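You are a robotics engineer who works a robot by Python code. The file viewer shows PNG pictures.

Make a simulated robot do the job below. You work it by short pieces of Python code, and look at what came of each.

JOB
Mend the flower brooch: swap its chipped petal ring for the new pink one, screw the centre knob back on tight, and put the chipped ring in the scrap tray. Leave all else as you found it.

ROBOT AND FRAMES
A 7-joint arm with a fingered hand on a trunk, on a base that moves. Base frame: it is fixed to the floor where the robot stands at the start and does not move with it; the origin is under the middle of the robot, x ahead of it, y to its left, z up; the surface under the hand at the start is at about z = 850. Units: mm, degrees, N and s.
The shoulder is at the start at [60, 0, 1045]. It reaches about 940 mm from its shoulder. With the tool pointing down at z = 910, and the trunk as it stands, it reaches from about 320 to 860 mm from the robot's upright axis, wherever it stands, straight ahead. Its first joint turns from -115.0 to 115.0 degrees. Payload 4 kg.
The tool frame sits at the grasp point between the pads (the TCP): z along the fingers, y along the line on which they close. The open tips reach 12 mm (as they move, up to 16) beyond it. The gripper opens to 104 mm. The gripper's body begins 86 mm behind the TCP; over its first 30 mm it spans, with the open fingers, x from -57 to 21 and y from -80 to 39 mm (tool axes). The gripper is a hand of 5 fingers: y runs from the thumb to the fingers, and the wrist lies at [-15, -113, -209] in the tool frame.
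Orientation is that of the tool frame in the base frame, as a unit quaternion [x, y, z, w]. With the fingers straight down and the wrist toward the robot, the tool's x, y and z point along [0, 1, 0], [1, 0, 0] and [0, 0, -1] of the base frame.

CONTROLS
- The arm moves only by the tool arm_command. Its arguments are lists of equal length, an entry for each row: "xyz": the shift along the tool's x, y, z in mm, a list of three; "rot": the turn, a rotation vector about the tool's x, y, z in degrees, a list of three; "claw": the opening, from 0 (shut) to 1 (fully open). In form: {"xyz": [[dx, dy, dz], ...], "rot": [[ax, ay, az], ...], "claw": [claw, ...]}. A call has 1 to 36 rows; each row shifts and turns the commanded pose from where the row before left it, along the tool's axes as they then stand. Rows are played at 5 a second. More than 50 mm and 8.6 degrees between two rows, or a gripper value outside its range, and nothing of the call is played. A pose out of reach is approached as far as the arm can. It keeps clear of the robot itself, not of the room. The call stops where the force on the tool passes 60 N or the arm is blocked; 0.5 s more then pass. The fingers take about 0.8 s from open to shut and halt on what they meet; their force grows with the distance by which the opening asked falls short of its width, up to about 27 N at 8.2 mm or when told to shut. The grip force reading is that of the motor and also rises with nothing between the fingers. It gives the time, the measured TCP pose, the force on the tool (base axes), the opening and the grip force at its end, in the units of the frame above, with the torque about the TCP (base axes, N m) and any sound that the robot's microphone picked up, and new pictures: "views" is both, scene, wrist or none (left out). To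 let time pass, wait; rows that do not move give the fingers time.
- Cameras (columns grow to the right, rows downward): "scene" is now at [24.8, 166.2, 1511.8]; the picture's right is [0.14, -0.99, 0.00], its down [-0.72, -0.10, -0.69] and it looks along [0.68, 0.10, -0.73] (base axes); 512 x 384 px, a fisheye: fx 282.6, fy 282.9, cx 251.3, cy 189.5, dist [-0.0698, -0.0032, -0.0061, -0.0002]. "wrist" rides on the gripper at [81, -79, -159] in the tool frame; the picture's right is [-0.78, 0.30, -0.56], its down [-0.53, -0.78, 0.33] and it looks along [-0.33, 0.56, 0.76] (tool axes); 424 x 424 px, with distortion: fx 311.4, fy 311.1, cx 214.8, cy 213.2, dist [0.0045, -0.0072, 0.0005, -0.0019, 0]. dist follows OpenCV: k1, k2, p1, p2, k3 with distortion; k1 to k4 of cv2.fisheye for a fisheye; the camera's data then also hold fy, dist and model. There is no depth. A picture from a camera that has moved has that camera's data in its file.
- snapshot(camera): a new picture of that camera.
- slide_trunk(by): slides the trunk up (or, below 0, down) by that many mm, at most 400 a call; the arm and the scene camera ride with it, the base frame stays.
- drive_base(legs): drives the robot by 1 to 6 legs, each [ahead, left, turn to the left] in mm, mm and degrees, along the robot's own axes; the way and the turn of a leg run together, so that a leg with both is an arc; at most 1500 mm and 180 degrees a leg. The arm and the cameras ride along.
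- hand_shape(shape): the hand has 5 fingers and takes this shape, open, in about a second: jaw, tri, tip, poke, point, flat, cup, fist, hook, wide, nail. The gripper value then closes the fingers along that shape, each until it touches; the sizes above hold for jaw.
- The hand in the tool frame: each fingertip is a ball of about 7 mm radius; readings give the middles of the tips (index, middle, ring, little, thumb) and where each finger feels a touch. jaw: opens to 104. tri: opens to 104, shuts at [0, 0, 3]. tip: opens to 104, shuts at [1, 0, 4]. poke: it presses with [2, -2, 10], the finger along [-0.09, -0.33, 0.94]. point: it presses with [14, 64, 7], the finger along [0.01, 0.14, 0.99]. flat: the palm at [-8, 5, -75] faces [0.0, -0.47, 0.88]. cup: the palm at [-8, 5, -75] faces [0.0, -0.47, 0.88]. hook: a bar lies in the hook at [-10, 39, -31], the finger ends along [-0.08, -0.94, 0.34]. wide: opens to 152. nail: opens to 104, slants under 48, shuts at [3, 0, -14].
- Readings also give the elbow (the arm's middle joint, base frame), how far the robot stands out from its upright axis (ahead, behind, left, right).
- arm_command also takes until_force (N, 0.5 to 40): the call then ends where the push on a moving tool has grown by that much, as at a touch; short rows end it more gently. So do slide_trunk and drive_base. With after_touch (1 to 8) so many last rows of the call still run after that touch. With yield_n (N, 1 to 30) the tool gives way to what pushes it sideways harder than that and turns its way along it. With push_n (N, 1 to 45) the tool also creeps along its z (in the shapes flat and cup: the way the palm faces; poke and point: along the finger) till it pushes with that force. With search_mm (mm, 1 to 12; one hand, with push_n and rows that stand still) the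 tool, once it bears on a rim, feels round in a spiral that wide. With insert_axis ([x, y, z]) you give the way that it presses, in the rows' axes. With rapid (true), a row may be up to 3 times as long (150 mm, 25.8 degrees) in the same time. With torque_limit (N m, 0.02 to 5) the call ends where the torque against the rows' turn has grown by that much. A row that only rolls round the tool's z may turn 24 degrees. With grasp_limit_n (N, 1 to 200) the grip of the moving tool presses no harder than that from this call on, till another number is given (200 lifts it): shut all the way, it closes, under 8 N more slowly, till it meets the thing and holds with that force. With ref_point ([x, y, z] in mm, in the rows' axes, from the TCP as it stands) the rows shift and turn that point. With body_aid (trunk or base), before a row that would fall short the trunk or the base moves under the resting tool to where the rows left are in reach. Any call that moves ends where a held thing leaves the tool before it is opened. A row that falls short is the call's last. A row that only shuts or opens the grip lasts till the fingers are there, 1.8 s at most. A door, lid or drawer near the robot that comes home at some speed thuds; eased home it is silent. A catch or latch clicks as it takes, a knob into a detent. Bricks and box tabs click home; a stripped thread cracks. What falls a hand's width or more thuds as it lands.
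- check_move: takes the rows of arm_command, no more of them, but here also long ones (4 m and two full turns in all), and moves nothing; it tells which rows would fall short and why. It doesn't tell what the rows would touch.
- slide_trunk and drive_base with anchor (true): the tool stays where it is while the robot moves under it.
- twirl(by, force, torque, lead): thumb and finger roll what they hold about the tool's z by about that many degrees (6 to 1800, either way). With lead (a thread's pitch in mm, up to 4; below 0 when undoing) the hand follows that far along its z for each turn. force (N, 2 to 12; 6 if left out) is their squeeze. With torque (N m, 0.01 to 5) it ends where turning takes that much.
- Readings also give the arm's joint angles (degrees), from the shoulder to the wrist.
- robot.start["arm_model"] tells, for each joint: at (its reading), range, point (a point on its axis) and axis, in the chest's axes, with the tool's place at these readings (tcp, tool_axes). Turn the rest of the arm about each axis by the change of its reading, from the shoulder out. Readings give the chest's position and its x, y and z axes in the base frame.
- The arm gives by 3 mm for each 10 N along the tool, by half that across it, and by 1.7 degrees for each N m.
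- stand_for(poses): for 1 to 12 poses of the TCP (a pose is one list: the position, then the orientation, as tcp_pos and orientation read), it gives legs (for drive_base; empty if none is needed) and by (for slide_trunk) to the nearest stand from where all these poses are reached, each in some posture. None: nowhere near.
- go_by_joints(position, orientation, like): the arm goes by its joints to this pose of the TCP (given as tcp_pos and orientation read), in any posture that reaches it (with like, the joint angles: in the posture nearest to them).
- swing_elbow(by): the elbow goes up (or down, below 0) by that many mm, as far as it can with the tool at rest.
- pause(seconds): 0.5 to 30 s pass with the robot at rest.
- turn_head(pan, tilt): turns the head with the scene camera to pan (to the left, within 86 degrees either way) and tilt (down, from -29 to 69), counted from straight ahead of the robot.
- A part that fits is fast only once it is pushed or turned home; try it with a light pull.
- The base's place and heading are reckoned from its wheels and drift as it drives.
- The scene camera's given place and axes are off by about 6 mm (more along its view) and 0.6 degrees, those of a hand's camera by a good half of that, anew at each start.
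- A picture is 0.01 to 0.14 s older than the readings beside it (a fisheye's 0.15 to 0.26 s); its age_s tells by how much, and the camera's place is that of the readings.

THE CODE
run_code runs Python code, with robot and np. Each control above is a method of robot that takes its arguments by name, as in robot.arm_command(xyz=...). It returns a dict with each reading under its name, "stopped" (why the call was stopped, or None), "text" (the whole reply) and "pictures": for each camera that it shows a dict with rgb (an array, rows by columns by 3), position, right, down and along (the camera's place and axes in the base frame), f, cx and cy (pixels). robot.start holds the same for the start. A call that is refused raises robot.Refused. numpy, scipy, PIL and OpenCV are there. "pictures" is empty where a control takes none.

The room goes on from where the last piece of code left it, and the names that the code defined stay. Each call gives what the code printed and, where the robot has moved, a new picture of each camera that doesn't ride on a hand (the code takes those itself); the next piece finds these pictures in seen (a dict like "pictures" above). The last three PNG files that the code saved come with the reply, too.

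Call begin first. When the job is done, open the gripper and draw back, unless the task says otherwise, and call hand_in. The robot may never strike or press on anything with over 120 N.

Request:
begin()

```text
The code runs in /workdir/runs/start0.
t: 0.0
tcp_pos: [533.0, 154.9, 1099.2]
orientation: [0.707, 0.708, -0.002, 0.001]
contact_force: [0.5, 0.4, 0.2]
wrist_torque: [-0.01, 0.0, 0.0]
width: 103.4
grip_force: 0.1
shape: jaw
fingertips: [[5.9, 58.0, 3.0], [-10.9, 59.2, 4.5], [-28.6, 58.1, -0.9], [-43.3, 56.8, -19.1], [-0.1, -58.8, 2.5]]
joint angles: [-19.5, 7.2, 1.7, 96.6, -19.0, 42.7, 31.3]
elbow: [102.2, 15.7, 1390.6]
trunk travel left (down, up): [-625.0, 365.0]
robot x, y, heading: [-3.0, -0.5, 0.1]
stands out: [609.0, 276.0, 276.0, 276.0]
chest position: [1.0, 0.7, 1045.9]
chest axes: [[1.0, 0.0, -0.001], [0.0, 1.0, -0.001], [0.001, 0.001, 1.0]]
head pan, tilt: [8.1, 46.4]
at 0 s; pictures: scene
```

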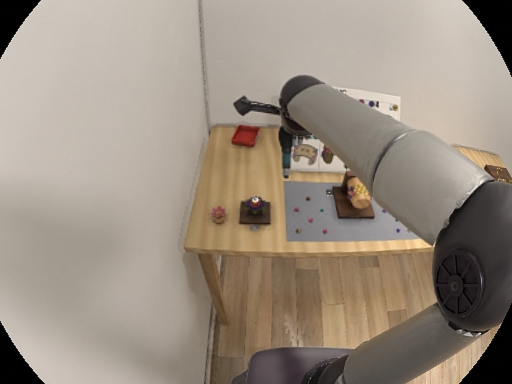

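```python
from PIL import Image
import cv2, json
print({k:v for k,v in robot.start.items() if k not in ('pictures','text')})
def save(p,name,scale=2,crop=None):
    im=Image.fromarray(np.asarray(p['rgb']).astype(np.uint8))
    if crop: im=im.crop(crop)
    im=im.resize((int(im.width*scale),int(im.height*scale)),Image.LANCZOS)
    im.save(name)
r=robot.snapshot(camera='wrist')
w0=r['pictures']['wrist']
print({k:v for k,v in w0.items() if k!='rgb'})
save(w0,'w.png',2)
s0=robot.start['pictures']['scene']
print({k:v for k,v in s0.items() if k!='rgb'})
save(s0,'s.png',4,(170,80,430,270))
```

```text
{'stopped': None, 't': 0.0, 'tcp_pos': [533.0, 154.9, 1099.2], 'orientation': [0.707, 0.708, -0.002, 0.001], 'contact_force': [0.5, 0.4, 0.2], 'wrist_torque': [-0.01, 0.0, 0.0], 'width': 103.4, 'grip_force': 0.1, 'shape': 'jaw', 'fingertips': [[5.9, 58.0, 3.0], [-10.9, 59.2, 4.5], [-28.6, 58.1, -0.9], [-43.3, 56.8, -19.1], [-0.1, -58.8, 2.5]], 'joint angles': [-19.5, 7.2, 1.7, 96.6, -19.0, 42.7, 31.3], 'elbow': [102.2, 15.7, 1390.6], 'trunk travel left (down, up)': [-625.0, 365.0], 'robot x, y, heading': [-3.0, -0.5, 0.1], 'stands out': [609.0, 276.0, 276.0, 276.0], 'chest position': [1.0, 0.7, 1045.9], 'chest axes': [[1.0, 0.0, -0.001], [0.0, 1.0, -0.001], [0.001, 0.001, 1.0]], 'head pan, tilt': [8.1, 46.4], 'arm_model': {'at': [-19.47, 7.2, 1.73, 96.55, -18.97, 42.73, 31.25], 'range': [[-112.0, 112.0], [-18.0, 155.0], [-147.0, 147.0], [2.0, 152.0], [-164.0, 164.0], [-115.0, 115.0], [-172.0, 172.0]], 'point': [[59.1, -0.9, -99.8], [59.0, -1.0, 0.2], [71.3, 3.2, 104.4], [100.0, 13.2, 347.5], [201.4, 52.7, 321.0], [416.9, 136.5, 264.7], [459.1, 136.6, 208.9]], 'axis': [[0.001, 0.001, -1.0], [-0.3334, 0.9428, 0.0006], [0.1171, 0.0408, 0.9923], [-0.3616, 0.9323, 0.0044], [0.9056, 0.3523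, -0.2364], [-0.414, 0.8552, -0.3117], [0.6026, 0.0009, -0.7981]], 'slides': [False, False, False, False, False, False, False], 'tcp': [530.6, 151.8, 55.6], 'tool_axes': [[0.0, 1.0, 0.0011], [1.0, 0.0, 0.001], [0.001, 0.0011, -1.0]]}}
{'position': array([ 453.9,  236.2, 1258.3]), 'right': array([ 0.2969, -0.7746,  0.5584]), 'down': array([-0.7764, -0.5363, -0.3311]), 'along': array([ 0.5559, -0.3352, -0.7607]), 'f': 311.4, 'cx': 214.8, 'cy': 213.2, 'fy': 311.1, 'dist': array([ 0.0045, -0.0072,  0.0005, -0.0019,  0.    ]), 'model': 'radial', 'age_s': 0.018}
{'position': array([  24.8,  166.2, 1511.8]), 'right': array([ 1.405e-01, -9.901e-01,  8.000e-04]), 'down': array([-0.7181, -0.1025, -0.6883]), 'along': array([ 0.6816,  0.0961, -0.7254]), 'f': 282.6, 'cx': 251.3, 'cy': 189.5, 'fy': 282.9, 'dist': array([-0.0698, -0.0032, -0.0061, -0.0002]), 'model': 'fisheye', 'age_s': 0.231}
at 0 s; pictures: w.png, s.png
```

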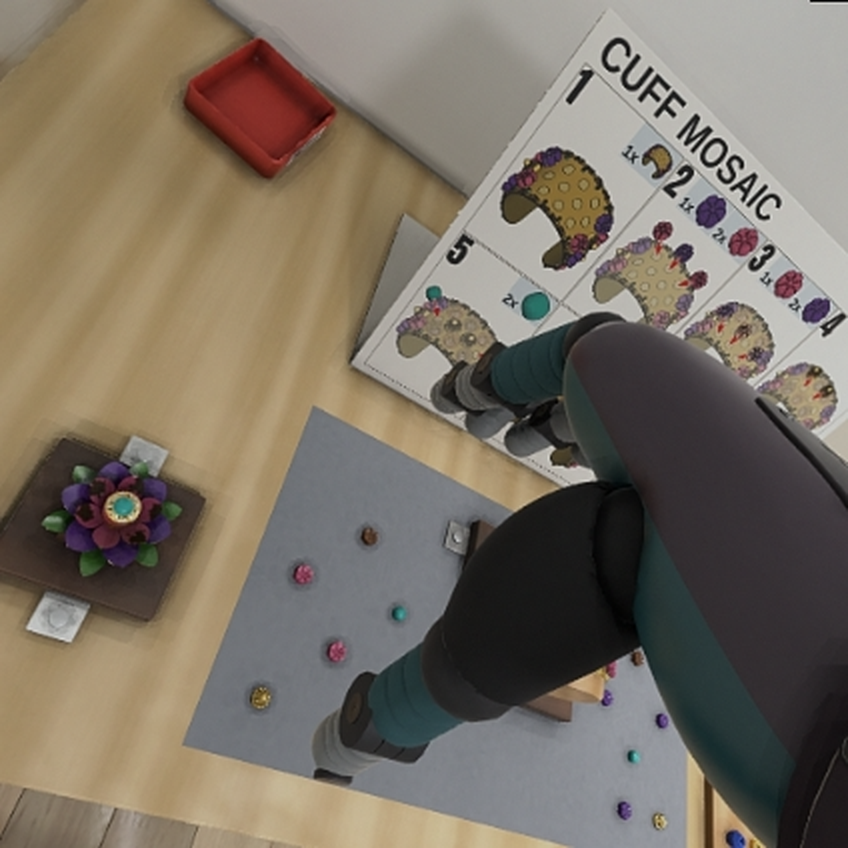

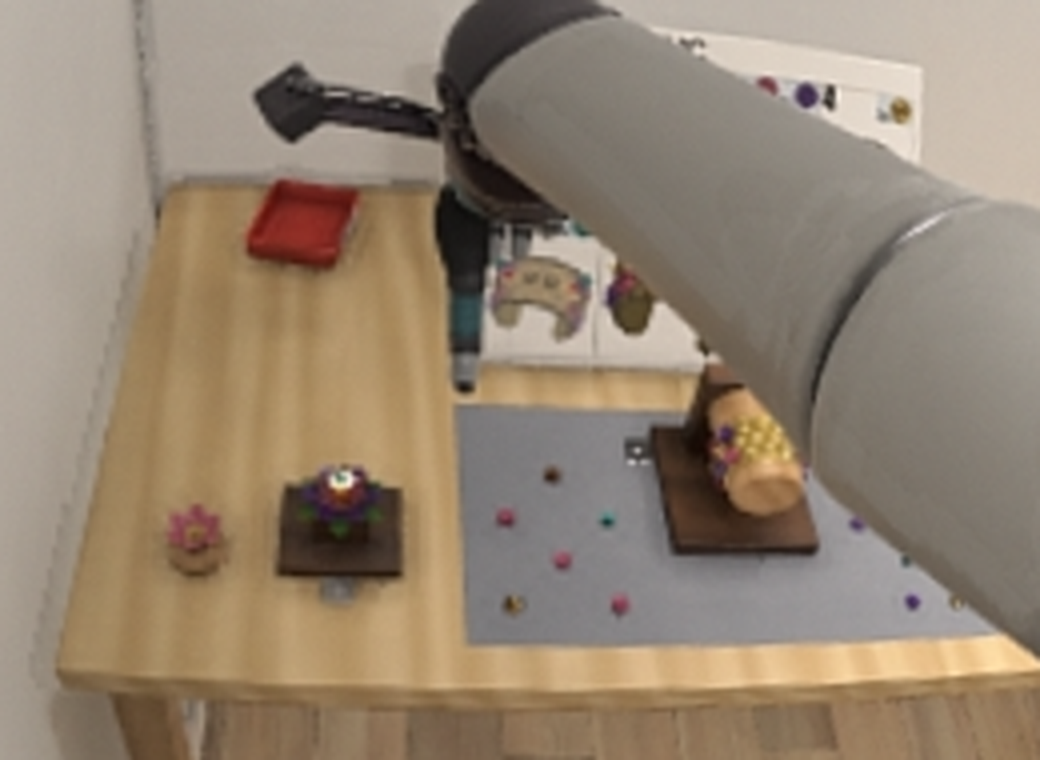

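```python
from scipy.spatial.transform import Rotation as R
def Kof(p): return np.array([[p['f'],0,p['cx']],[0,p.get('fy',p['f']),p['cy']],[0,0,1.]])
def Rof(p): return np.array([p['right'],p['down'],p['along']],float).T
def ray(p,u,v):
    pts=np.array([[[u,v]]],float)
    if p['model']=='fisheye': q=cv2.fisheye.undistortPoints(pts,Kof(p),np.array(p['dist'],float))
    else: q=cv2.undistortPoints(pts,Kof(p),np.array(p['dist'],float))
    d=Rof(p)@np.array([q[0,0,0],q[0,0,1],1.]); return np.array(p['position'],float),d/np.linalg.norm(d)
def onz(p,u,v,z):
    o,d=ray(p,u,v); return o+d*(z-o[2])/d[2]
def proj(p,X):
    X=np.atleast_2d(np.array(X,float)); c=(X-np.array(p['position']))@Rof(p)
    if p['model']=='fisheye': q,_=cv2.fisheye.projectPoints(c.reshape(-1,1,3),np.zeros(3),np.zeros(3),Kof(p),np.array(p['dist'],float))
    else: q,_=cv2.projectPoints(c.reshape(-1,1,3),np.zeros(3),np.zeros(3),Kof(p),np.array(p['dist'],float))
    return q.reshape(-1,2)
def tri(obs):
    A=np.zeros((3,3));b=np.zeros(3);rs=[]
    for p,u,v in obs:
        o,d=ray(p,u,v);M=np.eye(3)-np.outer(d,d);A+=M;b+=M@o;rs.append((o,M))
    X=np.linalg.solve(A,b); return X,[round(float(np.linalg.norm(M@(X-o))),2) for o,M in rs]
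np.set_printoptions(precision=2,suppress=True)
S=lambda x,y:(170+x/4,80+y/4)
print('knob',tri([(w0,61,253.5),(s0,*S(343,480))]))
print('mat corner',tri([(w0,157,203),(s0,*S(457,405))]))
print('mat corner',tri([(w0,92,372),(s0,*S(468,645))]))
for n,(x,y) in dict(pink=(196,530),pinkbase=(196,560),tray=(305,225),corner=(60,670),corner2=(170,185),wall=(160,215),standa=(278,574),standb=(403,574)).items(): print(n,onz(s0,*S(x,y),850))
save(w0,'w.png',7,(0,200,120,330))
```

```text
knob (array([555.24, 228.35, 905.56]), [0.25, 0.25])
mat corner (array([714.88, 149.89, 835.16]), [0.02, 0.02])
mat corner (array([469.87, 125.95, 840.33]), [0.43, 0.43])
pink [538.19 336.98 850.  ]
pinkbase [510.27 330.93 850.  ]
tray [934.24 315.09 850.  ]
corner [399.46 405.96 850.  ]
corner2 [989.68 469.03 850.  ]
wall [933.89 465.39 850.  ]
standa [506.66 268.75 850.  ]
standb [519.38 178.48 850.  ]
at 0 s; pictures: w.png
```

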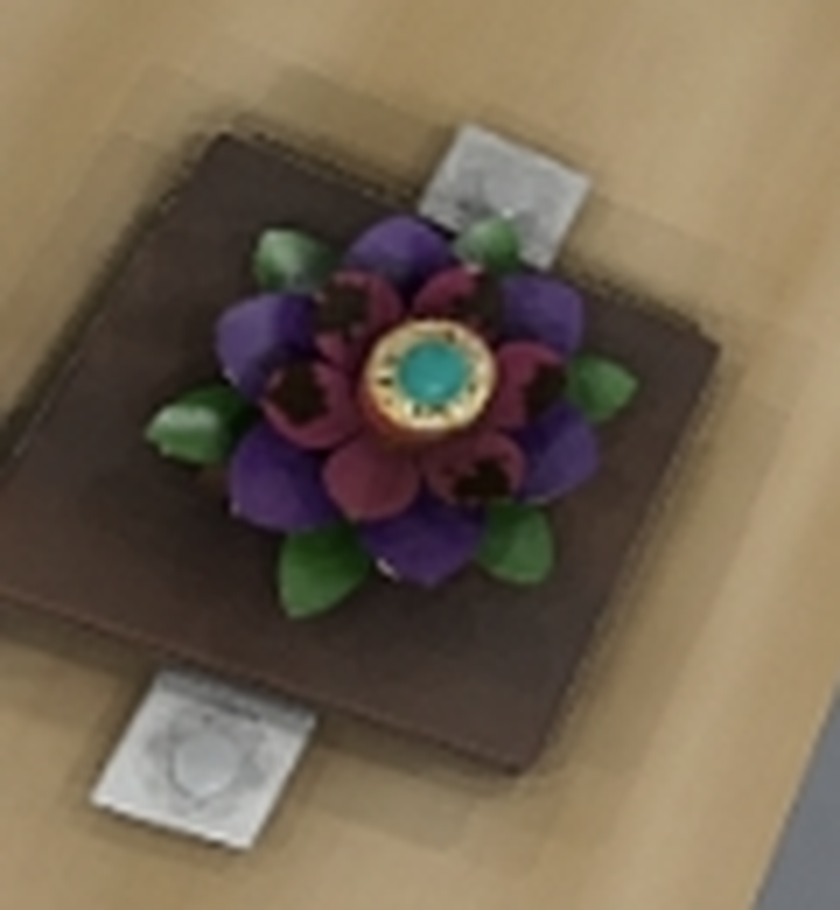

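```python
last=dict(robot.start)
claw=1.0
def upd(r):
    global last
    if 'tcp_pos' in r: last=r
    return r
def P(): return np.array(last['tcp_pos'],float)
def Rm(): return R.from_quat(last['orientation'])
def brief(r,keys=('t','tcp_pos','orientation','contact_force','wrist_torque','width','grip_force','stopped')):
    print({k:r.get(k) for k in keys})
R0=R.from_matrix(np.array([[0,1,0],[1,0,0],[0,0,-1.]]).T)
def yaw(a): return R.from_euler('z',a,degrees=True)*R0
def rows_to(pos,rot=None,step=30,astep=6,p0=None,r0=None):
    p0=P() if p0 is None else p0; r0=Rm() if r0 is None else r0
    rot=r0 if rot is None else rot
    d=np.array(pos,float)-p0; rv=(r0.inv()*rot).as_rotvec()
    n=int(max(1,np.ceil(np.linalg.norm(d)/step),np.ceil(np.degrees(np.linalg.norm(rv))/astep)))
    xyz=[];rots=[];rc=r0
    for i in range(n):
        xyz.append(rc.inv().apply(d/n).tolist()); rots.append(np.degrees(rv/n).tolist()); rc=rc*R.from_rotvec(rv/n)
    return xyz,rots
def move(pos,rot=None,c=None,step=30,astep=6,quiet=False,**kw):
    global claw
    if c is not None: claw=c
    xyz,rots=rows_to(pos,rot,step,astep)
    for i in range(0,len(xyz),36):
        r=upd(robot.arm_command(xyz=xyz[i:i+36],rot=rots[i:i+36],claw=[claw]*len(xyz[i:i+36]),**kw))
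        if r['stopped']: break
    if not quiet: brief(r)
    return r
def chk(pos,rot=None):
    xyz,rots=rows_to(pos,rot,60,10)
    r=robot.check_move(xyz=xyz,rot=rots,claw=[claw]*len(xyz)); print(r['text'])
def snap(cam='wrist'):
    r=robot.snapshot(camera=cam); return r['pictures'][cam]
def zoom(p,X,name,half=50,size=900):
    u,v=proj(p,X)[0]; u=int(round(u));v=int(round(v))
    box=(u-half,v-half,u+half,v+half); s=size/(2*half)
    save(p,name,s,box); print(name,'box',box,'scale',s)
    return lambda x,y:(box[0]+(x+.5)/s-.5,box[1]+(y+.5)/s-.5)
r=move([560,200,1010],yaw(0))
print(r['text'])
w1=snap(); save(w1,'w.png',2)
```

```text
{'t': 2.1, 'tcp_pos': [560.6, 199.3, 1009.6], 'orientation': [0.707, 0.707, 0.003, -0.001], 'contact_force': [0.0, 0.0, 0.0], 'wrist_torque': [-0.03, -0.02, -0.01], 'width': 103.4, 'grip_force': 0.1, 'stopped': None}
t: 2.1
tcp_pos: [560.6, 199.3, 1009.6]
orientation: [0.707, 0.707, 0.003, -0.001]
contact_force: [0.0, 0.0, 0.0]
wrist_torque: [-0.03, -0.02, -0.01]
width: 103.4
grip_force: 0.1
shape: jaw
fingertips: [[5.9, 58.0, 3.0], [-10.9, 59.2, 4.5], [-28.6, 58.1, -0.9], [-43.3, 56.8, -19.1], [-0.1, -58.8, 2.5]]
joint angles: [-25.3, 18.8, 0.0, 97.8, -28.5, 32.1, 45.5]
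elbow: [163.3, 47.2, 1375.5]
joints allow a turn about the tool's z of: [120.0, -160.0]
trunk travel left (down, up): [-625.0, 365.0]
robot x, y, heading: [-3.0, -0.5, 0.1]
stands out: [637.0, 276.0, 276.0, 276.0]
chest position: [1.2, 0.9, 1045.9]
chest axes: [[1.0, 0.0, -0.0012], [0.0, 1.0, -0.0012], [0.0012, 0.0012, 1.0]]
head pan, tilt: [8.1, 46.4]
at 2 s; pictures: scene, w.png
```

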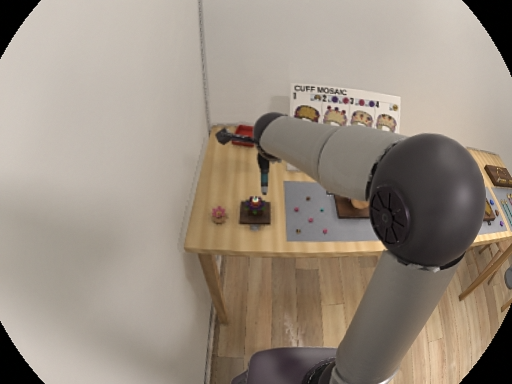

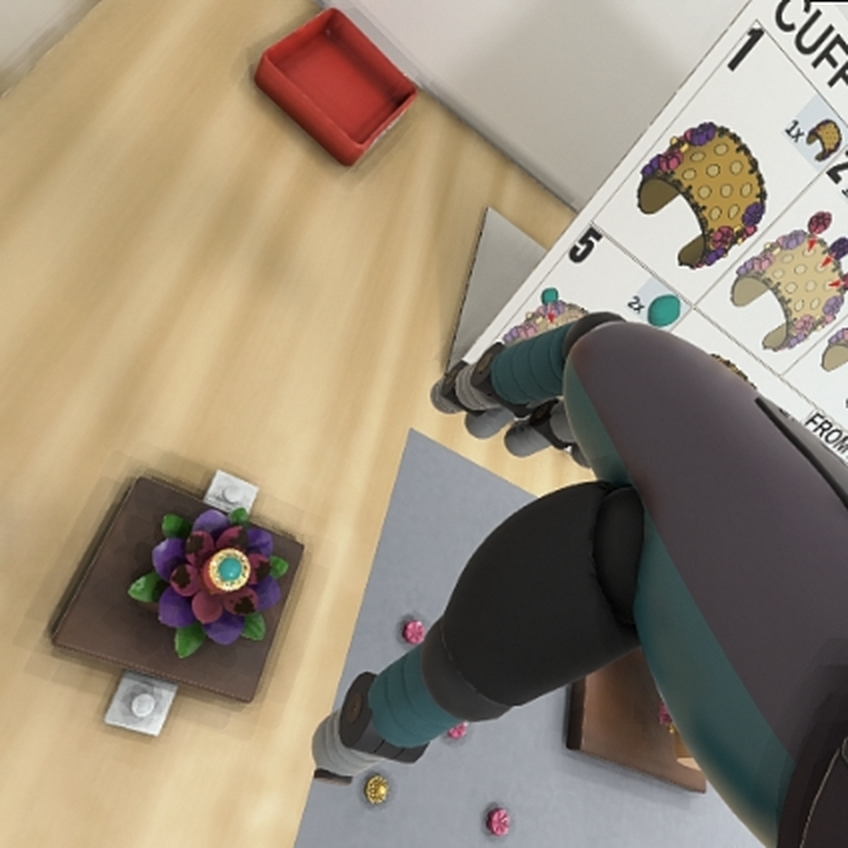

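```python
print(tri([(w0,61,253.5),(w1,114.3,284.3)]))
r=move([560,270,1010],yaw(45))
print(r['joint angles'],r['elbow'])
w2=snap(); save(w2,'w.png',2)
```

```text
(array([551.79, 228.84, 916.28]), [0.31, 0.31])
{'t': 4.3, 'tcp_pos': [558.0, 268.7, 1010.8], 'orientation': [0.381, 0.924, -0.001, -0.002], 'contact_force': [-0.2, 0.6, 0.4], 'wrist_torque': [0.0, 0.0, -0.01], 'width': 103.4, 'grip_force': 0.0, 'stopped': None}
[2.2, 27.5, 33.5, 89.9, -3.6, 31.7, -19.0] [219.1, -6.3, 1355.3]
at 4 s; pictures: scene, w.png
```

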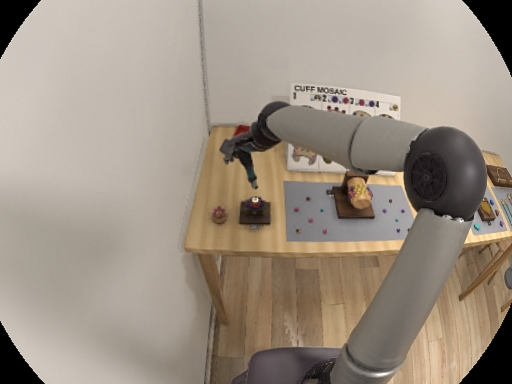

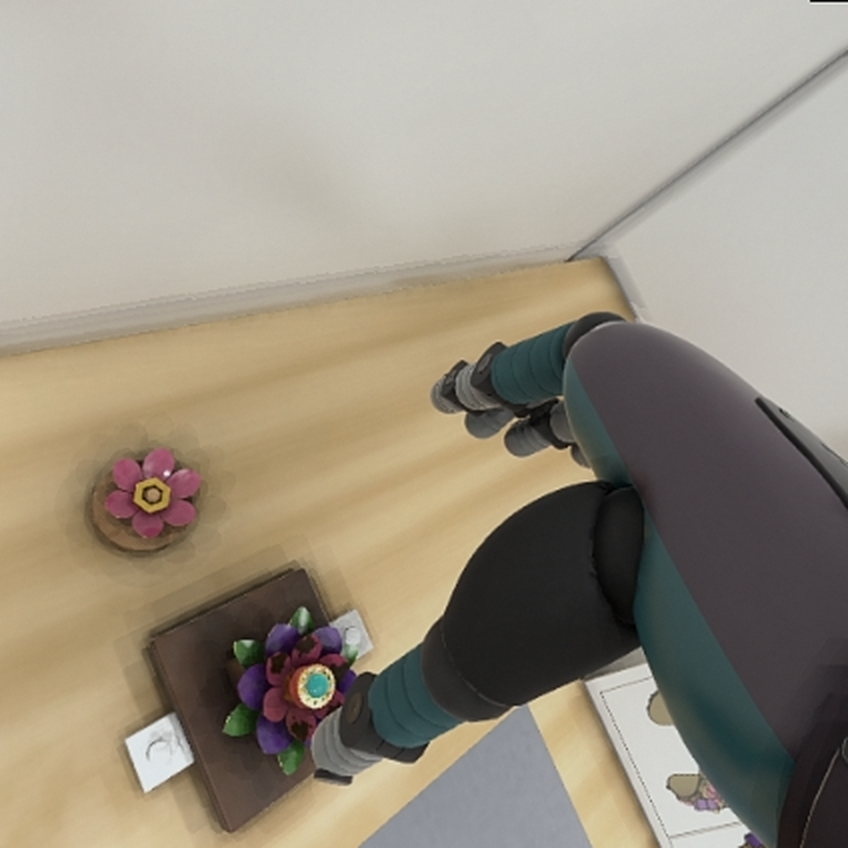

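```python
print(tri([(w0,61,253.5),(w1,114.3,284.3),(w2,158.5,342)]))
print(tri([(w2,76,247),(s0,*S(195,535))]))
for u,v in [(0,178),(150,153),(290,128)]: print(onz(w2,u,v,845))
r=move([535,310,945],yaw(45))
w3=snap(); save(w3,'w.png',2)
X,_=tri([(w2,76,247),(s0,*S(195,535))])
z3=zoom(w3,X,'z.png',50)
```

```text
(array([551.93, 229.01, 915.98]), [0.31, 0.43, 0.42])
(array([525.71, 333.63, 859.93]), [0.5, 0.5])
[481.87 417.23 845.  ]
[646.13 434.21 845.  ]
[963.8  470.48 845.  ]
{'t': 5.5, 'tcp_pos': [536.7, 308.7, 945.3], 'orientation': [0.386, 0.922, 0.0, 0.0], 'contact_force': [1.1, -0.1, -0.3], 'wrist_torque': [0.0, 0.0, 0.02], 'width': 103.5, 'grip_force': 0.2, 'stopped': None}
z.png box (83, 217, 183, 317) scale 9.0
at 5 s; pictures: scene, w.png, z.png
```

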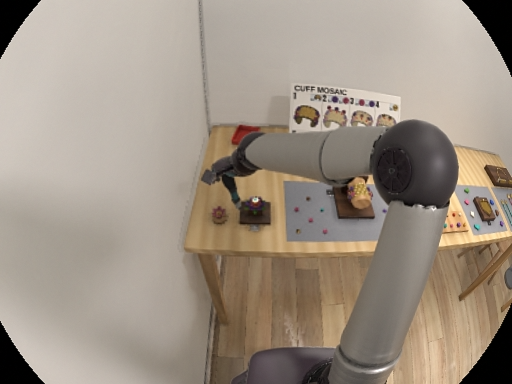

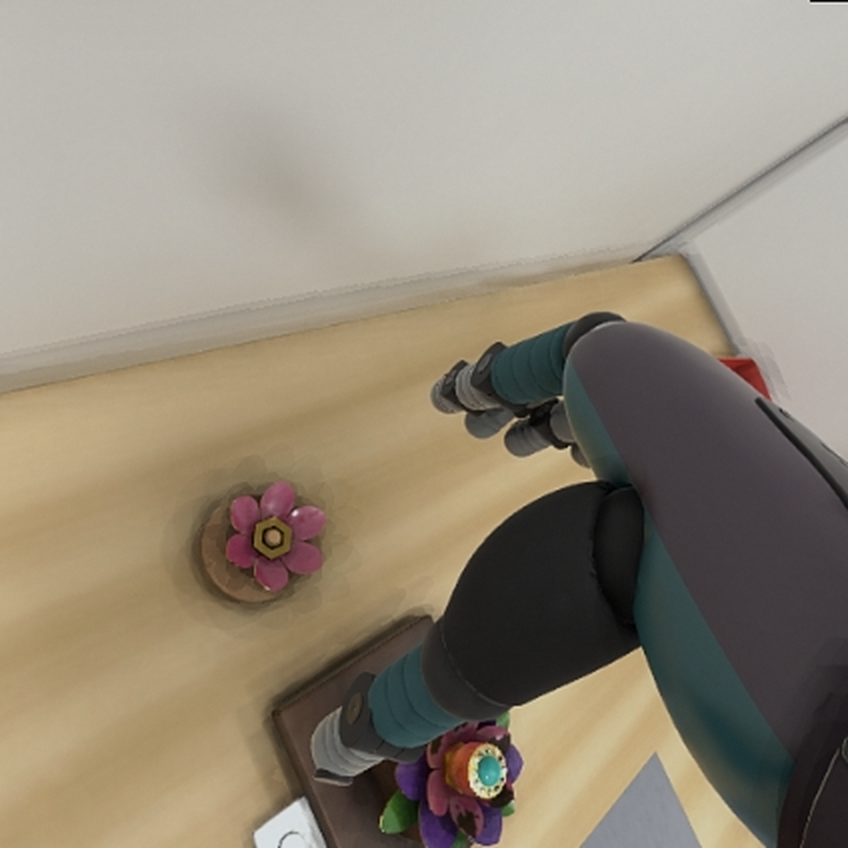

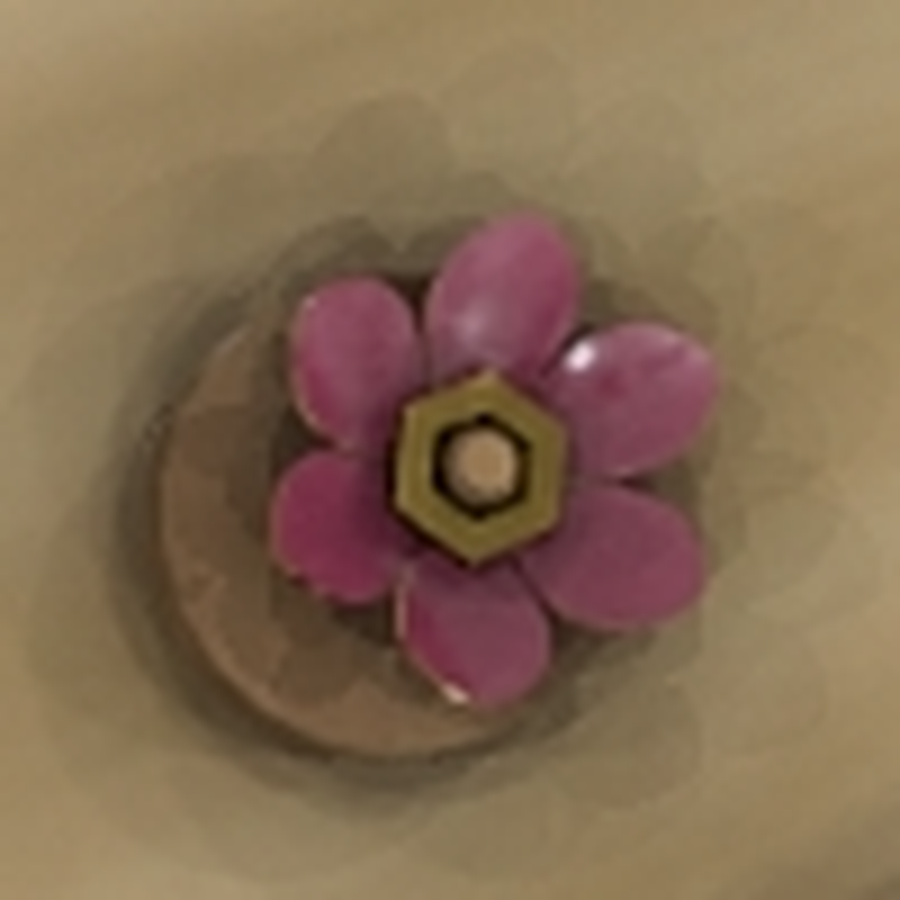

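```python
print(tri([(w2,76,247),(w3,*z3(483,465))]))
r=move([480,230,990],yaw(20))
r=upd(robot.hand_shape(shape='tip')); print(r['text'])
CAMP=np.array([81,-79,-159.]); 
CR=Rm().inv().as_matrix()@Rof(snap()); print(CR)
def fake(pos,rot):
    p=dict(w0); M=rot.as_matrix()@CR
    p.update(position=np.array(pos)+rot.apply(CAMP),right=M[:,0],down=M[:,1],along=M[:,2]); return p
K0=np.array([551.9,229,916.]);PK=np.array([524,333,865.])
for pos,a in [([450,180,900],0),([450,200,900],10),([460,160,900],20),([480,130,920],30)]:
    print(pos,a,proj(fake(pos,yaw(a)),[K0,PK]))
w4=snap(); save(w4,'w.png',2)
```

```text
(array([522.78, 330.83, 871.44]), [0.0, 0.0])
{'t': 7.0, 'tcp_pos': [479.0, 230.9, 987.7], 'orientation': [0.573, 0.819, 0.002, -0.001], 'contact_force': [0.5, -0.1, -1.0], 'wrist_torque': [0.02, 0.0, 0.01], 'width': 103.5, 'grip_force': 0.0, 'stopped': None}
t: 7.9
tcp_pos: [478.8, 231.0, 987.7]
orientation: [0.573, 0.819, 0.001, -0.001]
contact_force: [0.9, -0.9, -0.1]
wrist_torque: [-0.04, 0.0, 0.02]
width: 103.6
grip_force: 0.0
shape: tip
fingertips: [[0.7, 58.2, 3.0], [-9.6, -3.9, -45.7], [-25.1, -6.9, -53.2], [-37.2, -9.1, -56.6], [-0.1, -58.8, 2.5]]
joint angles: [-25.1, 11.5, 4.3, 111.6, -17.4, 21.0, 23.2]
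elbow: [122.4, 28.4, 1386.4]
trunk travel left (down, up): [-625.0, 365.0]
robot x, y, heading: [-3.0, -0.5, 0.1]
stands out: [545.0, 276.0, 276.0, 276.0]
chest position: [1.0, 1.7, 1045.8]
chest axes: [[1.0, 0.0, -0.0009], [0.0, 1.0, -0.0011], [0.0009, 0.0011, 1.0]]
head pan, tilt: [8.1, 46.4]
[[-0.78 -0.54 -0.33]
 [ 0.3  -0.78  0.56]
 [-0.56  0.33  0.76]]
[450, 180, 900] 0 [[212.7  106.71]
 [ 36.9   75.01]]
[450, 200, 900] 10 [[253.38 136.92]
 [100.33  91.48]]
[460, 160, 900] 20 [[232.39 114.1 ]
 [ 89.06  54.81]]
[480, 130, 920] 30 [[201.43 113.93]
 [ 81.34  49.  ]]
at 8 s; pictures: scene, w.png
```

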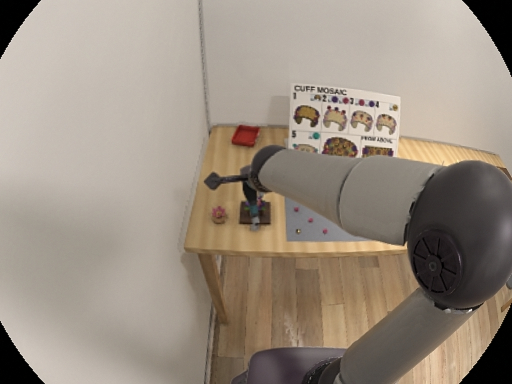

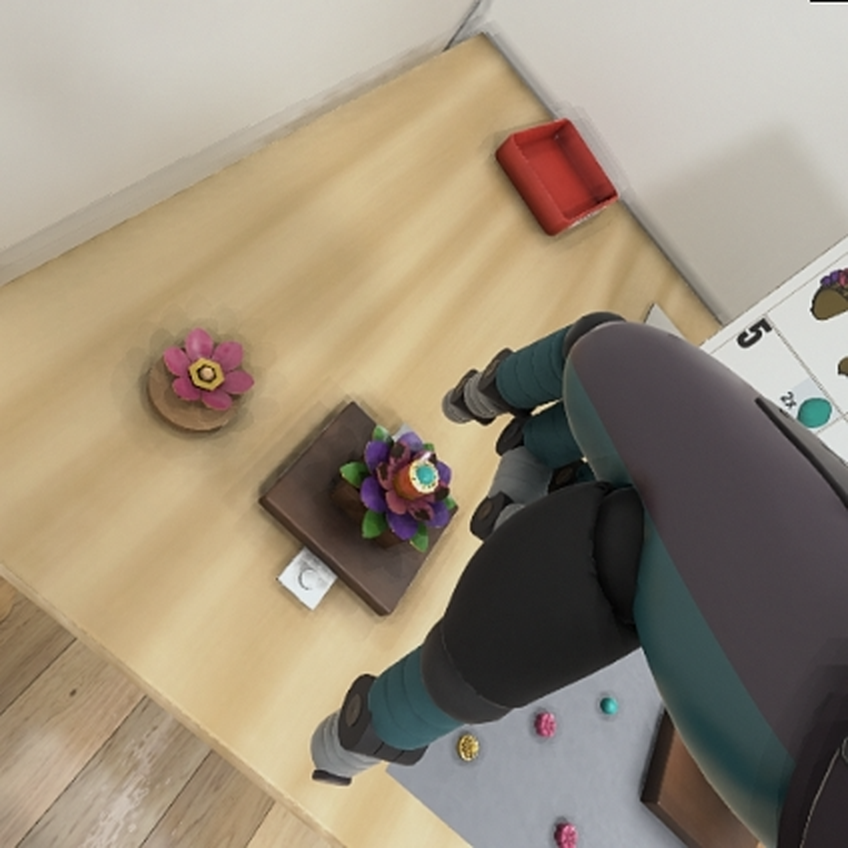

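```python
r=move([440,205,960],yaw(5),c=0.3)
r=move([440,205,885],yaw(5),until_force=5)
print(r['joint angles'],r['fingertips'])
w5=snap(); save(w5,'w.png',2)
z5=zoom(w5,K0-[0,0,15],'z.png',56)
z5b=zoom(w5,PK,'z2.png',50)
```

```text
{'t': 9.2, 'tcp_pos': [440.4, 205.2, 962.0], 'orientation': [0.675, 0.738, -0.003, 0.001], 'contact_force': [0.6, 0.0, 0.1], 'wrist_torque': [-0.01, -0.02, -0.05], 'width': 33.0, 'grip_force': 10.2, 'stopped': None}
{'t': 13.0, 'tcp_pos': [440.0, 205.6, 883.3], 'orientation': [0.675, 0.738, 0.002, 0.001], 'contact_force': [0.1, -0.2, -1.3], 'wrist_torque': [0.04, 0.01, 0.01], 'width': 30.3, 'grip_force': 0.1, 'stopped': None}
[-55.2, 20.4, -24.0, 125.0, -71.5, 9.7, 98.4] [[0.0, 23.5, 3.7], [-9.0, -3.8, -47.2], [-24.9, -7.1, -55.5], [-37.2, -8.3, -62.6], [0.5, -24.5, 3.0]]
z.png box (199, 70, 311, 182) scale 8.035714285714286
z2.png box (55, 26, 155, 126) scale 9.0
at 13 s; pictures: scene, w.png, z.png, z2.png
```

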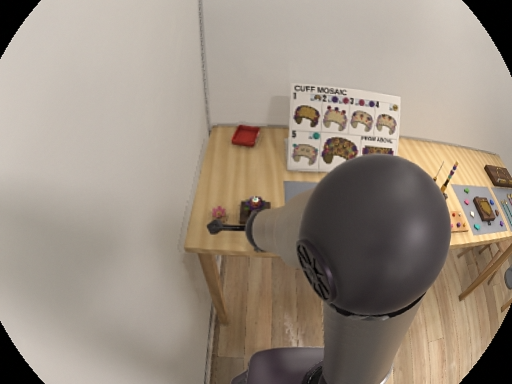

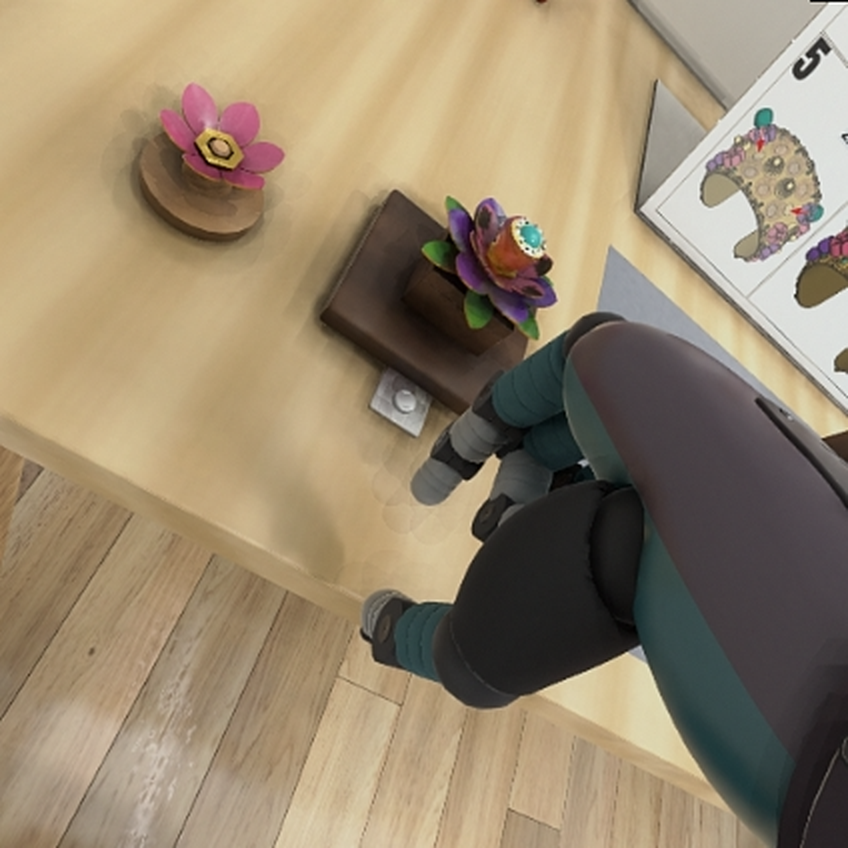

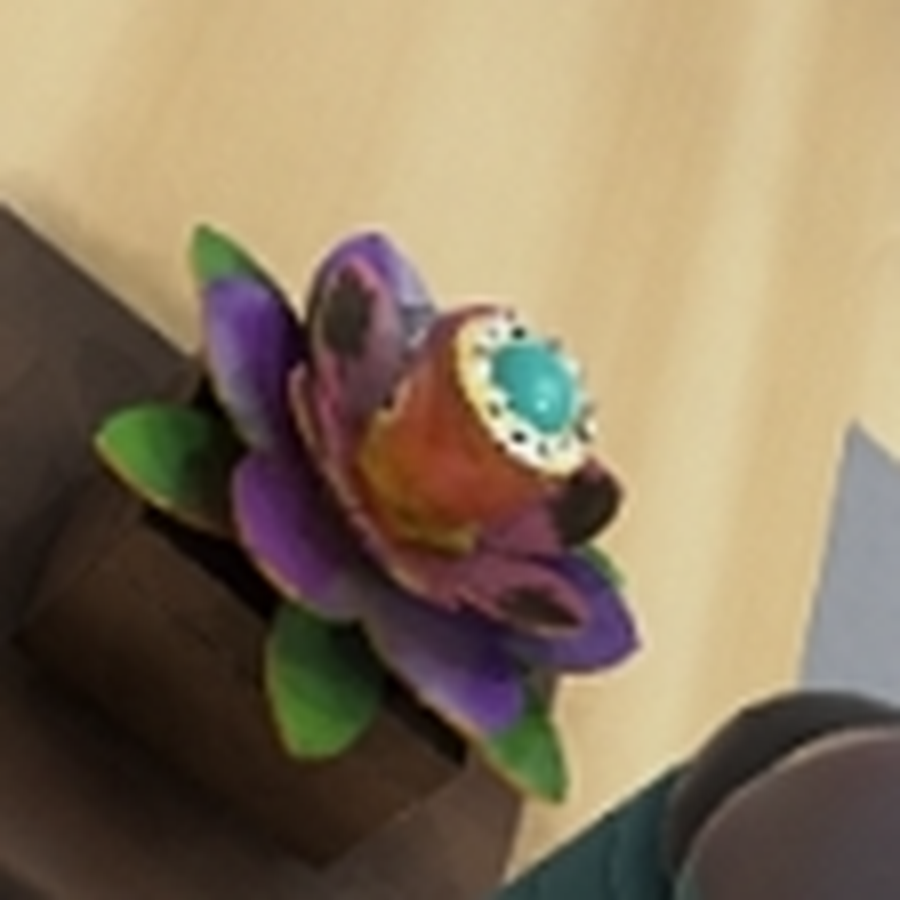

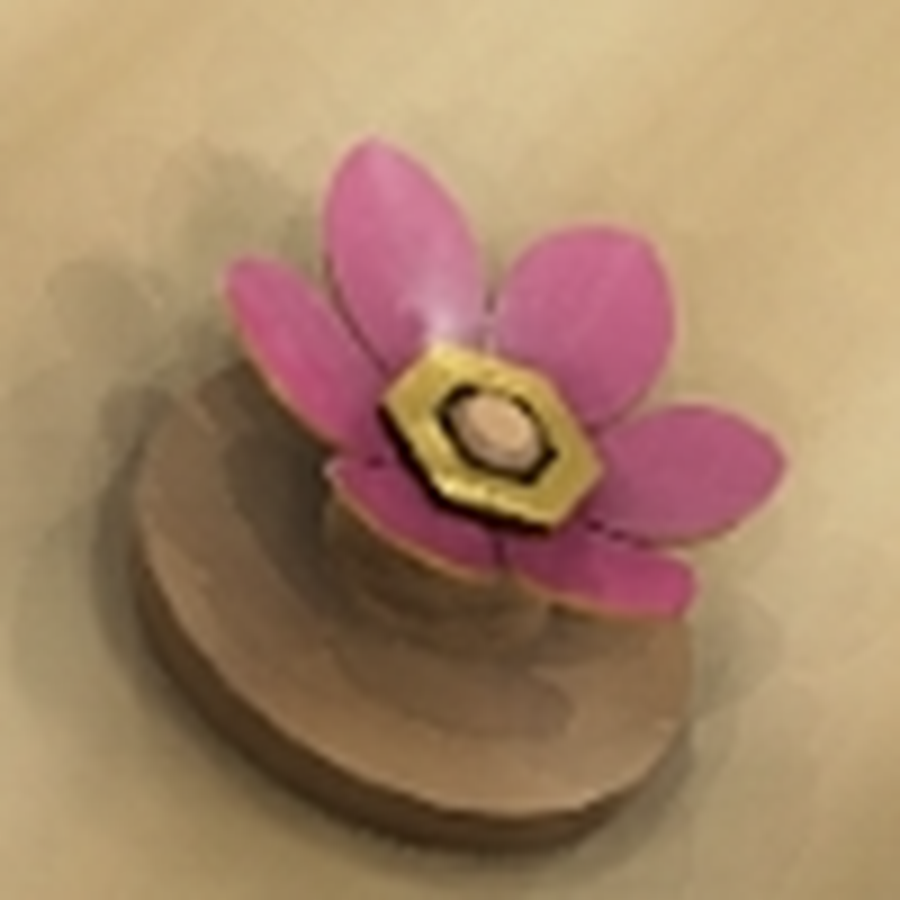

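```python
def gem(p,X,half=14):
    u,v=proj(p,X)[0]; im=np.asarray(p['rgb']).astype(float)
    yy,xx=np.mgrid[:im.shape[0],:im.shape[1]]
    m=(np.hypot(xx-u,yy-v)<half)&(im[...,1]>im[...,0]+25)&(im[...,2]>im[...,0]+20)&(im[...,1]>im[...,2]-10)
    pts=np.c_[xx[m],yy[m]].astype(np.int32); h=cv2.convexHull(pts); M=cv2.moments(h)
    return M['m10']/M['m00'],M['m01']/M['m00']
W=[w0,w1,w2,w3,w4,w5]
G=[(p,*gem(p,K0)) for p in W]; print([g[1:] for g in G]); print(tri(G))
z4b=zoom(w4,[522.8,330.8,871.4],'z.png',45)
z4=zoom(w4,K0-[0,0,15],'z2.png',45)
z1=zoom(w1,K0-[0,0,15],'z3.png',45)
```

```text
[(61.25252525252525, 252.88888888888889), (114.83030303030303, 284.169696969697), (158.23541666666665, 342.3270833333333), (244.34745762711864, 385.28954802259886), (212.42611683848796, 236.9759450171821), (265.2145833333333, 117.41666666666666)]
(array([553.38, 228.18, 912.12]), [0.89, 0.66, 0.44, 0.36, 0.66, 0.44])
z.png box (57, 140, 147, 230) scale 10.0
z2.png box (159, 195, 249, 285) scale 10.0
z3.png box (64, 242, 154, 332) scale 10.0
at 13 s; pictures: z.png, z2.png, z3.png
```

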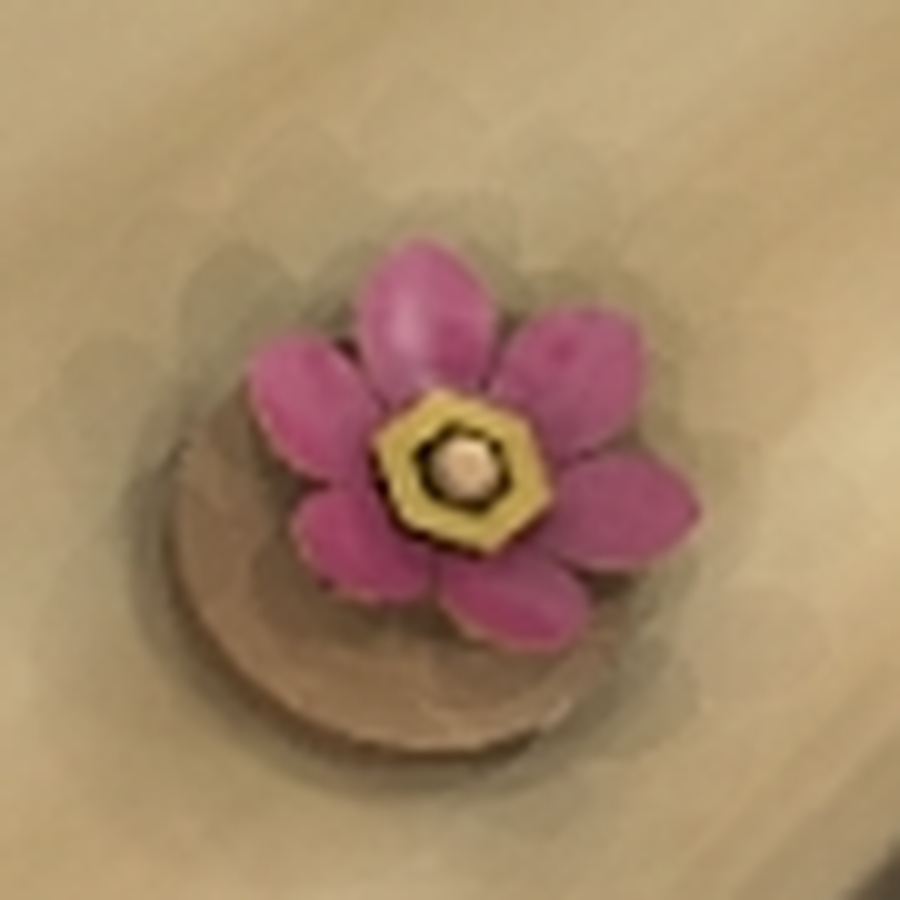

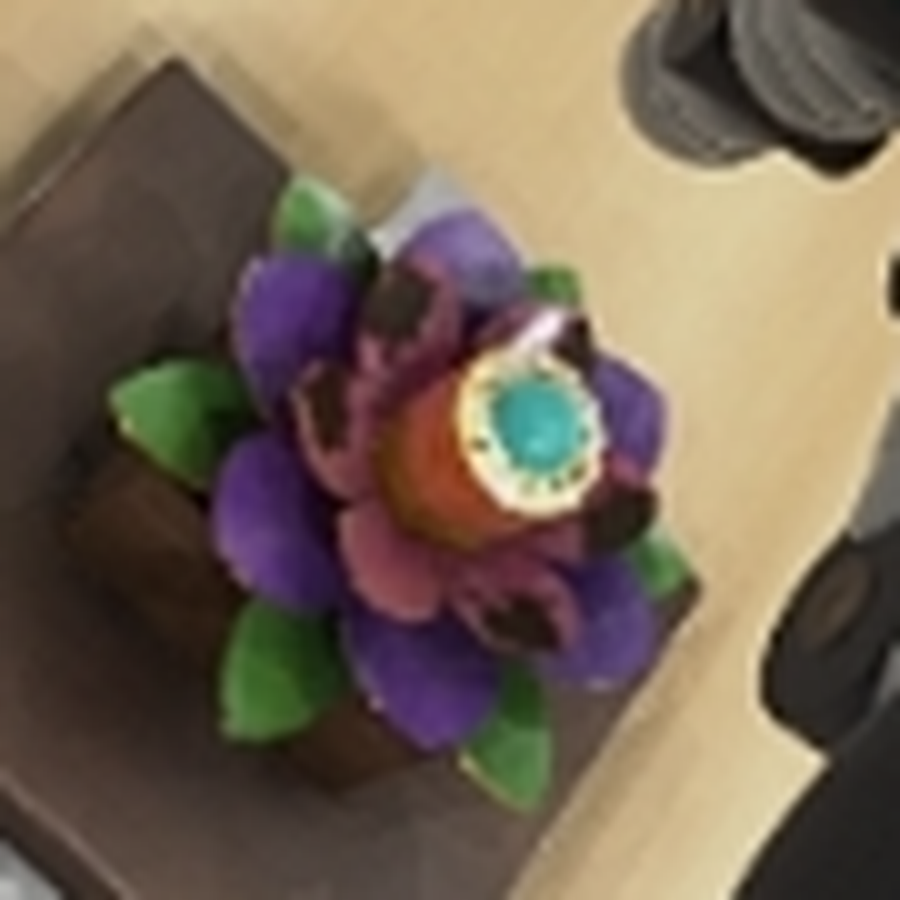

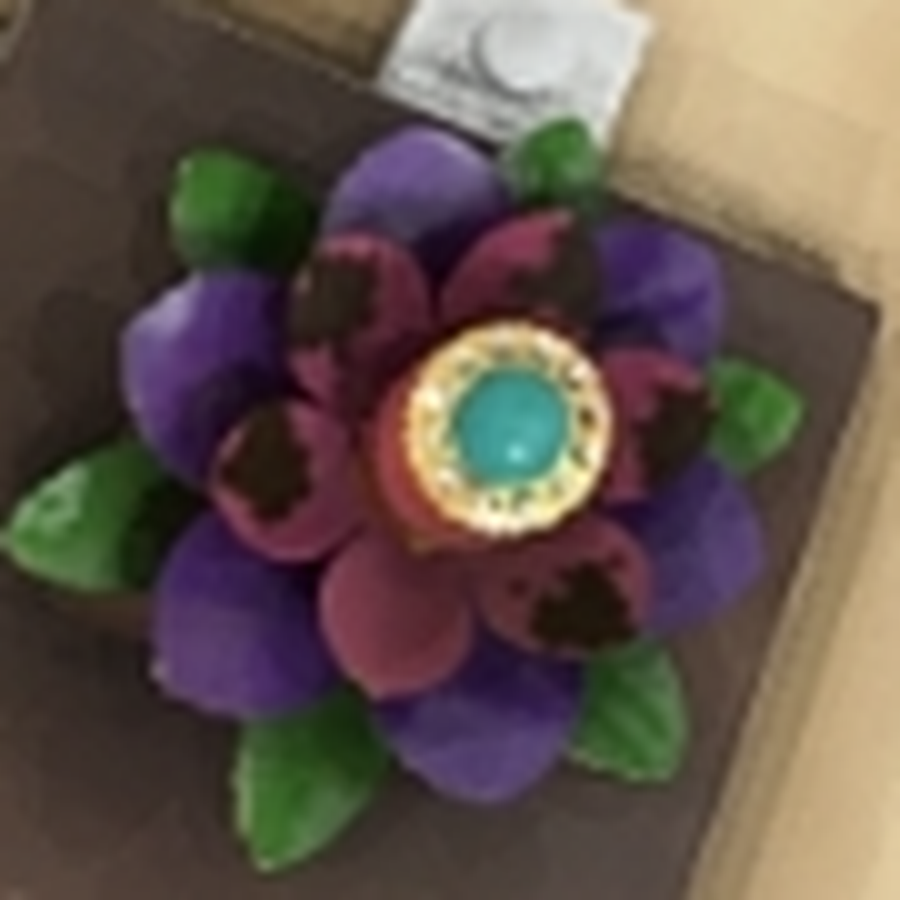

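```python
K0=np.array([553.4,228.2,912.])
move([450,210,960],yaw(5),quiet=True)
CAL=[]
for a in (-30,10,50,90):
    move([553,228,955],yaw(a),quiet=True); r=move([553,228,950],yaw(a)); 
    upd(robot.pause(seconds=0.5))
    p=snap(); CAL.append(p); print(last['joint angles'])
im=np.vstack([np.hstack([CAL[0]['rgb'],CAL[1]['rgb']]),np.hstack([CAL[2]['rgb'],CAL[3]['rgb']])]); Image.fromarray(im).save('m.png')
```

```text
{'t': 16.6, 'tcp_pos': [554.0, 227.9, 949.1], 'orientation': [0.865, 0.502, -0.001, 0.003], 'contact_force': [0.1, 0.7, 0.5], 'wrist_torque': [0.01, -0.01, 0.02], 'width': 30.3, 'grip_force': 0.3, 'stopped': None}
[-44.0, 30.8, -12.1, 92.1, -38.3, 47.0, 88.3]
{'t': 19.7, 'tcp_pos': [551.1, 227.6, 950.7], 'orientation': [0.64, 0.768, 0.003, 0.0], 'contact_force': [-0.6, -0.6, -0.6], 'wrist_torque': [-0.04, -0.01, -0.02], 'width': 30.3, 'grip_force': 0.1, 'stopped': None}
[-23.3, 24.0, 4.1, 102.0, -32.9, 20.9, 43.6]
{'t': 23.0, 'tcp_pos': [554.0, 228.1, 948.7], 'orientation': [0.342, 0.94, 0.0, 0.002], 'contact_force': [-0.3, -0.4, -0.2], 'wrist_torque': [0.02, 0.0, 0.0], 'width': 30.3, 'grip_force': 0.0, 'stopped': None}
[19.7, 36.9, 50.7, 97.1, -19.8, 25.2, -18.3]
{'t': 26.5, 'tcp_pos': [553.0, 226.5, 948.7], 'orientation': [0.001, 1.0, -0.002, 0.002], 'contact_force': [-0.7, 0.1, -0.4], 'wrist_torque': [0.02, 0.0, -0.02], 'width': 30.3, 'grip_force': 0.1, 'stopped': None}
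[25.9, 56.8, 68.6, 81.6, -21.4, 53.5, -58.9]
at 27 s; pictures: scene, m.png
```

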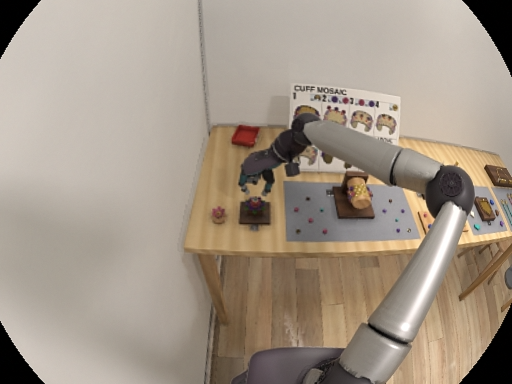

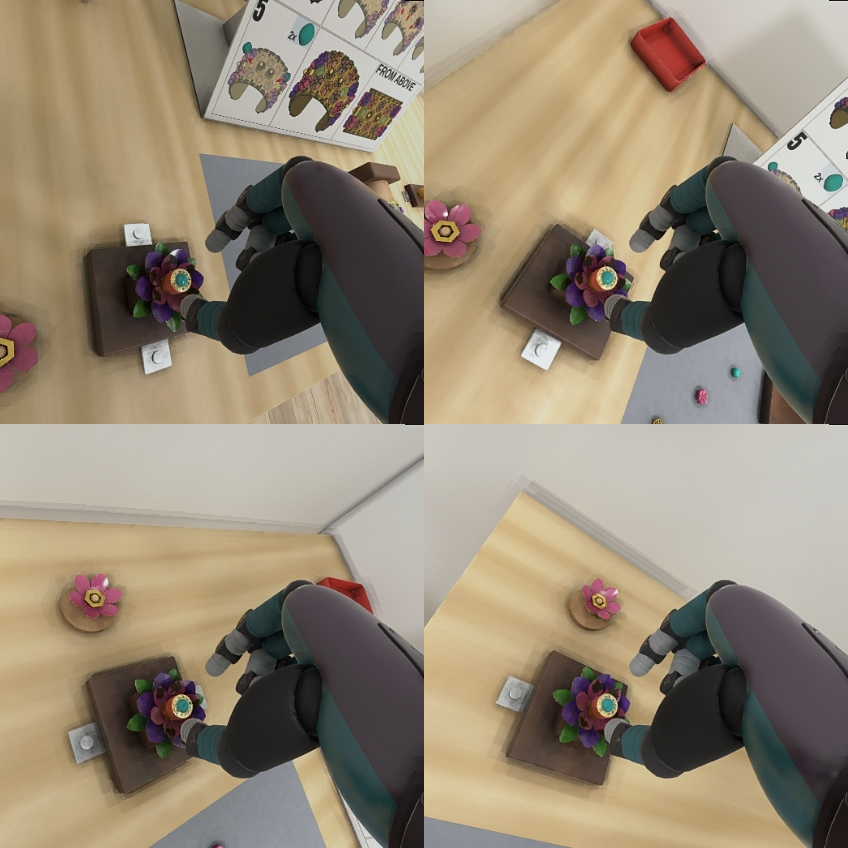

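```python
from scipy.optimize import least_squares
def hubc(p,X,half=16):
    u,v=proj(p,X)[0]; im=np.asarray(p['rgb']).astype(float)
    big=cv2.resize(im,None,fx=4,fy=4,interpolation=cv2.INTER_CUBIC)
    yy,xx=np.mgrid[:big.shape[0],:big.shape[1]]; xx=(xx+.5)/4-.5; yy=(yy+.5)/4-.5
    m=(np.hypot(xx-u,yy-v)<half)&(big[...,1]>big[...,2]+30)&(big[...,1]>0.72*big[...,0])
    n,lab,st,_=cv2.connectedComponentsWithStats(m.astype(np.uint8))
    ctr=lab==(1+np.argmax(st[1:,4]))
    pts=np.c_[xx[ctr],yy[ctr]].astype(np.float32); h=cv2.convexHull(pts); M=cv2.moments(h)
    return M['m10']/M['m00'],M['m01']/M['m00']
PK=np.array([523,331,871.])
G=[(p,*gem(p,K0)) for p in W+CAL]; print(tri(G))
H=[(p,*hubc(p,PK,13)) for p in [w2,w3,w4,w5]+CAL[1:]]; print([h[1:] for h in H]); print(tri(H))
def corr(p,x):
    q=dict(p); M=Rof(p); q['position']=np.array(p['position'])+M@x[:3]; M2=M@R.from_rotvec(np.radians(x[3:6])).as_matrix()
    q.update(right=M2[:,0],down=M2[:,1],along=M2[:,2]); return q
def res(x):
    o=[]
    for k,O in enumerate([G,H]):
        for p,u,v in O: o+=list((proj(corr(p,x),x[6+3*k:9+3*k])[0]-[u,v])/0.7)
    return np.r_[o,x[:3]/2.5,x[3:6]/0.3]
sol=least_squares(res,np.r_[np.zeros(6),K0,PK]); print(sol.x); print(sol.fun*.7)
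print(np.sqrt(np.diag(np.linalg.inv(sol.jac.T@sol.jac))))
print('offset in tool',CR@sol.x[:3])
```

```text
(array([553.63, 227.95, 911.5 ]), [1.03, 0.65, 0.57, 0.45, 0.55, 0.4, 0.4, 0.25, 0.37, 0.69])
[(75.60843816916488, 247.0379751070664), (135.695218104613, 268.4233497394325), (102.75233542147488, 186.510330805583), (109.14602955227954, 73.80742390117389), (20.87151774598924, 230.88494761938315), (94.27769068404442, 173.77241382843556), (174.7275968279899, 176.45598495677623)]
(array([523.01, 330.76, 869.63]), [0.49, 0.21, 0.85, 0.3, 0.2, 0.16, 0.38])
[  0.26  -0.12   0.32  -0.07  -0.01   0.02 553.67 227.71 911.57 523.2
 330.52 869.67]
[ 0.47  0.76 -0.1  -0.84  0.08  0.85 -0.63 -0.01 -0.43 -0.44  0.35  0.12
 -0.46  0.18  0.31 -0.12  0.39  0.27  0.24 -0.6   0.15  0.51 -0.02  0.35
 -0.74 -0.73 -0.03  0.07  0.26 -0.2   0.03  0.18  0.07 -0.3   0.07 -0.03
  0.09 -0.16 -0.02  0.05]
[1.52 1.13 1.95 0.18 0.16 0.11 0.32 0.32 2.56 0.47 0.39 2.65]
offset in tool [-0.25  0.35  0.06]
at 27 s; pictures: none, as the robot has not moved
```

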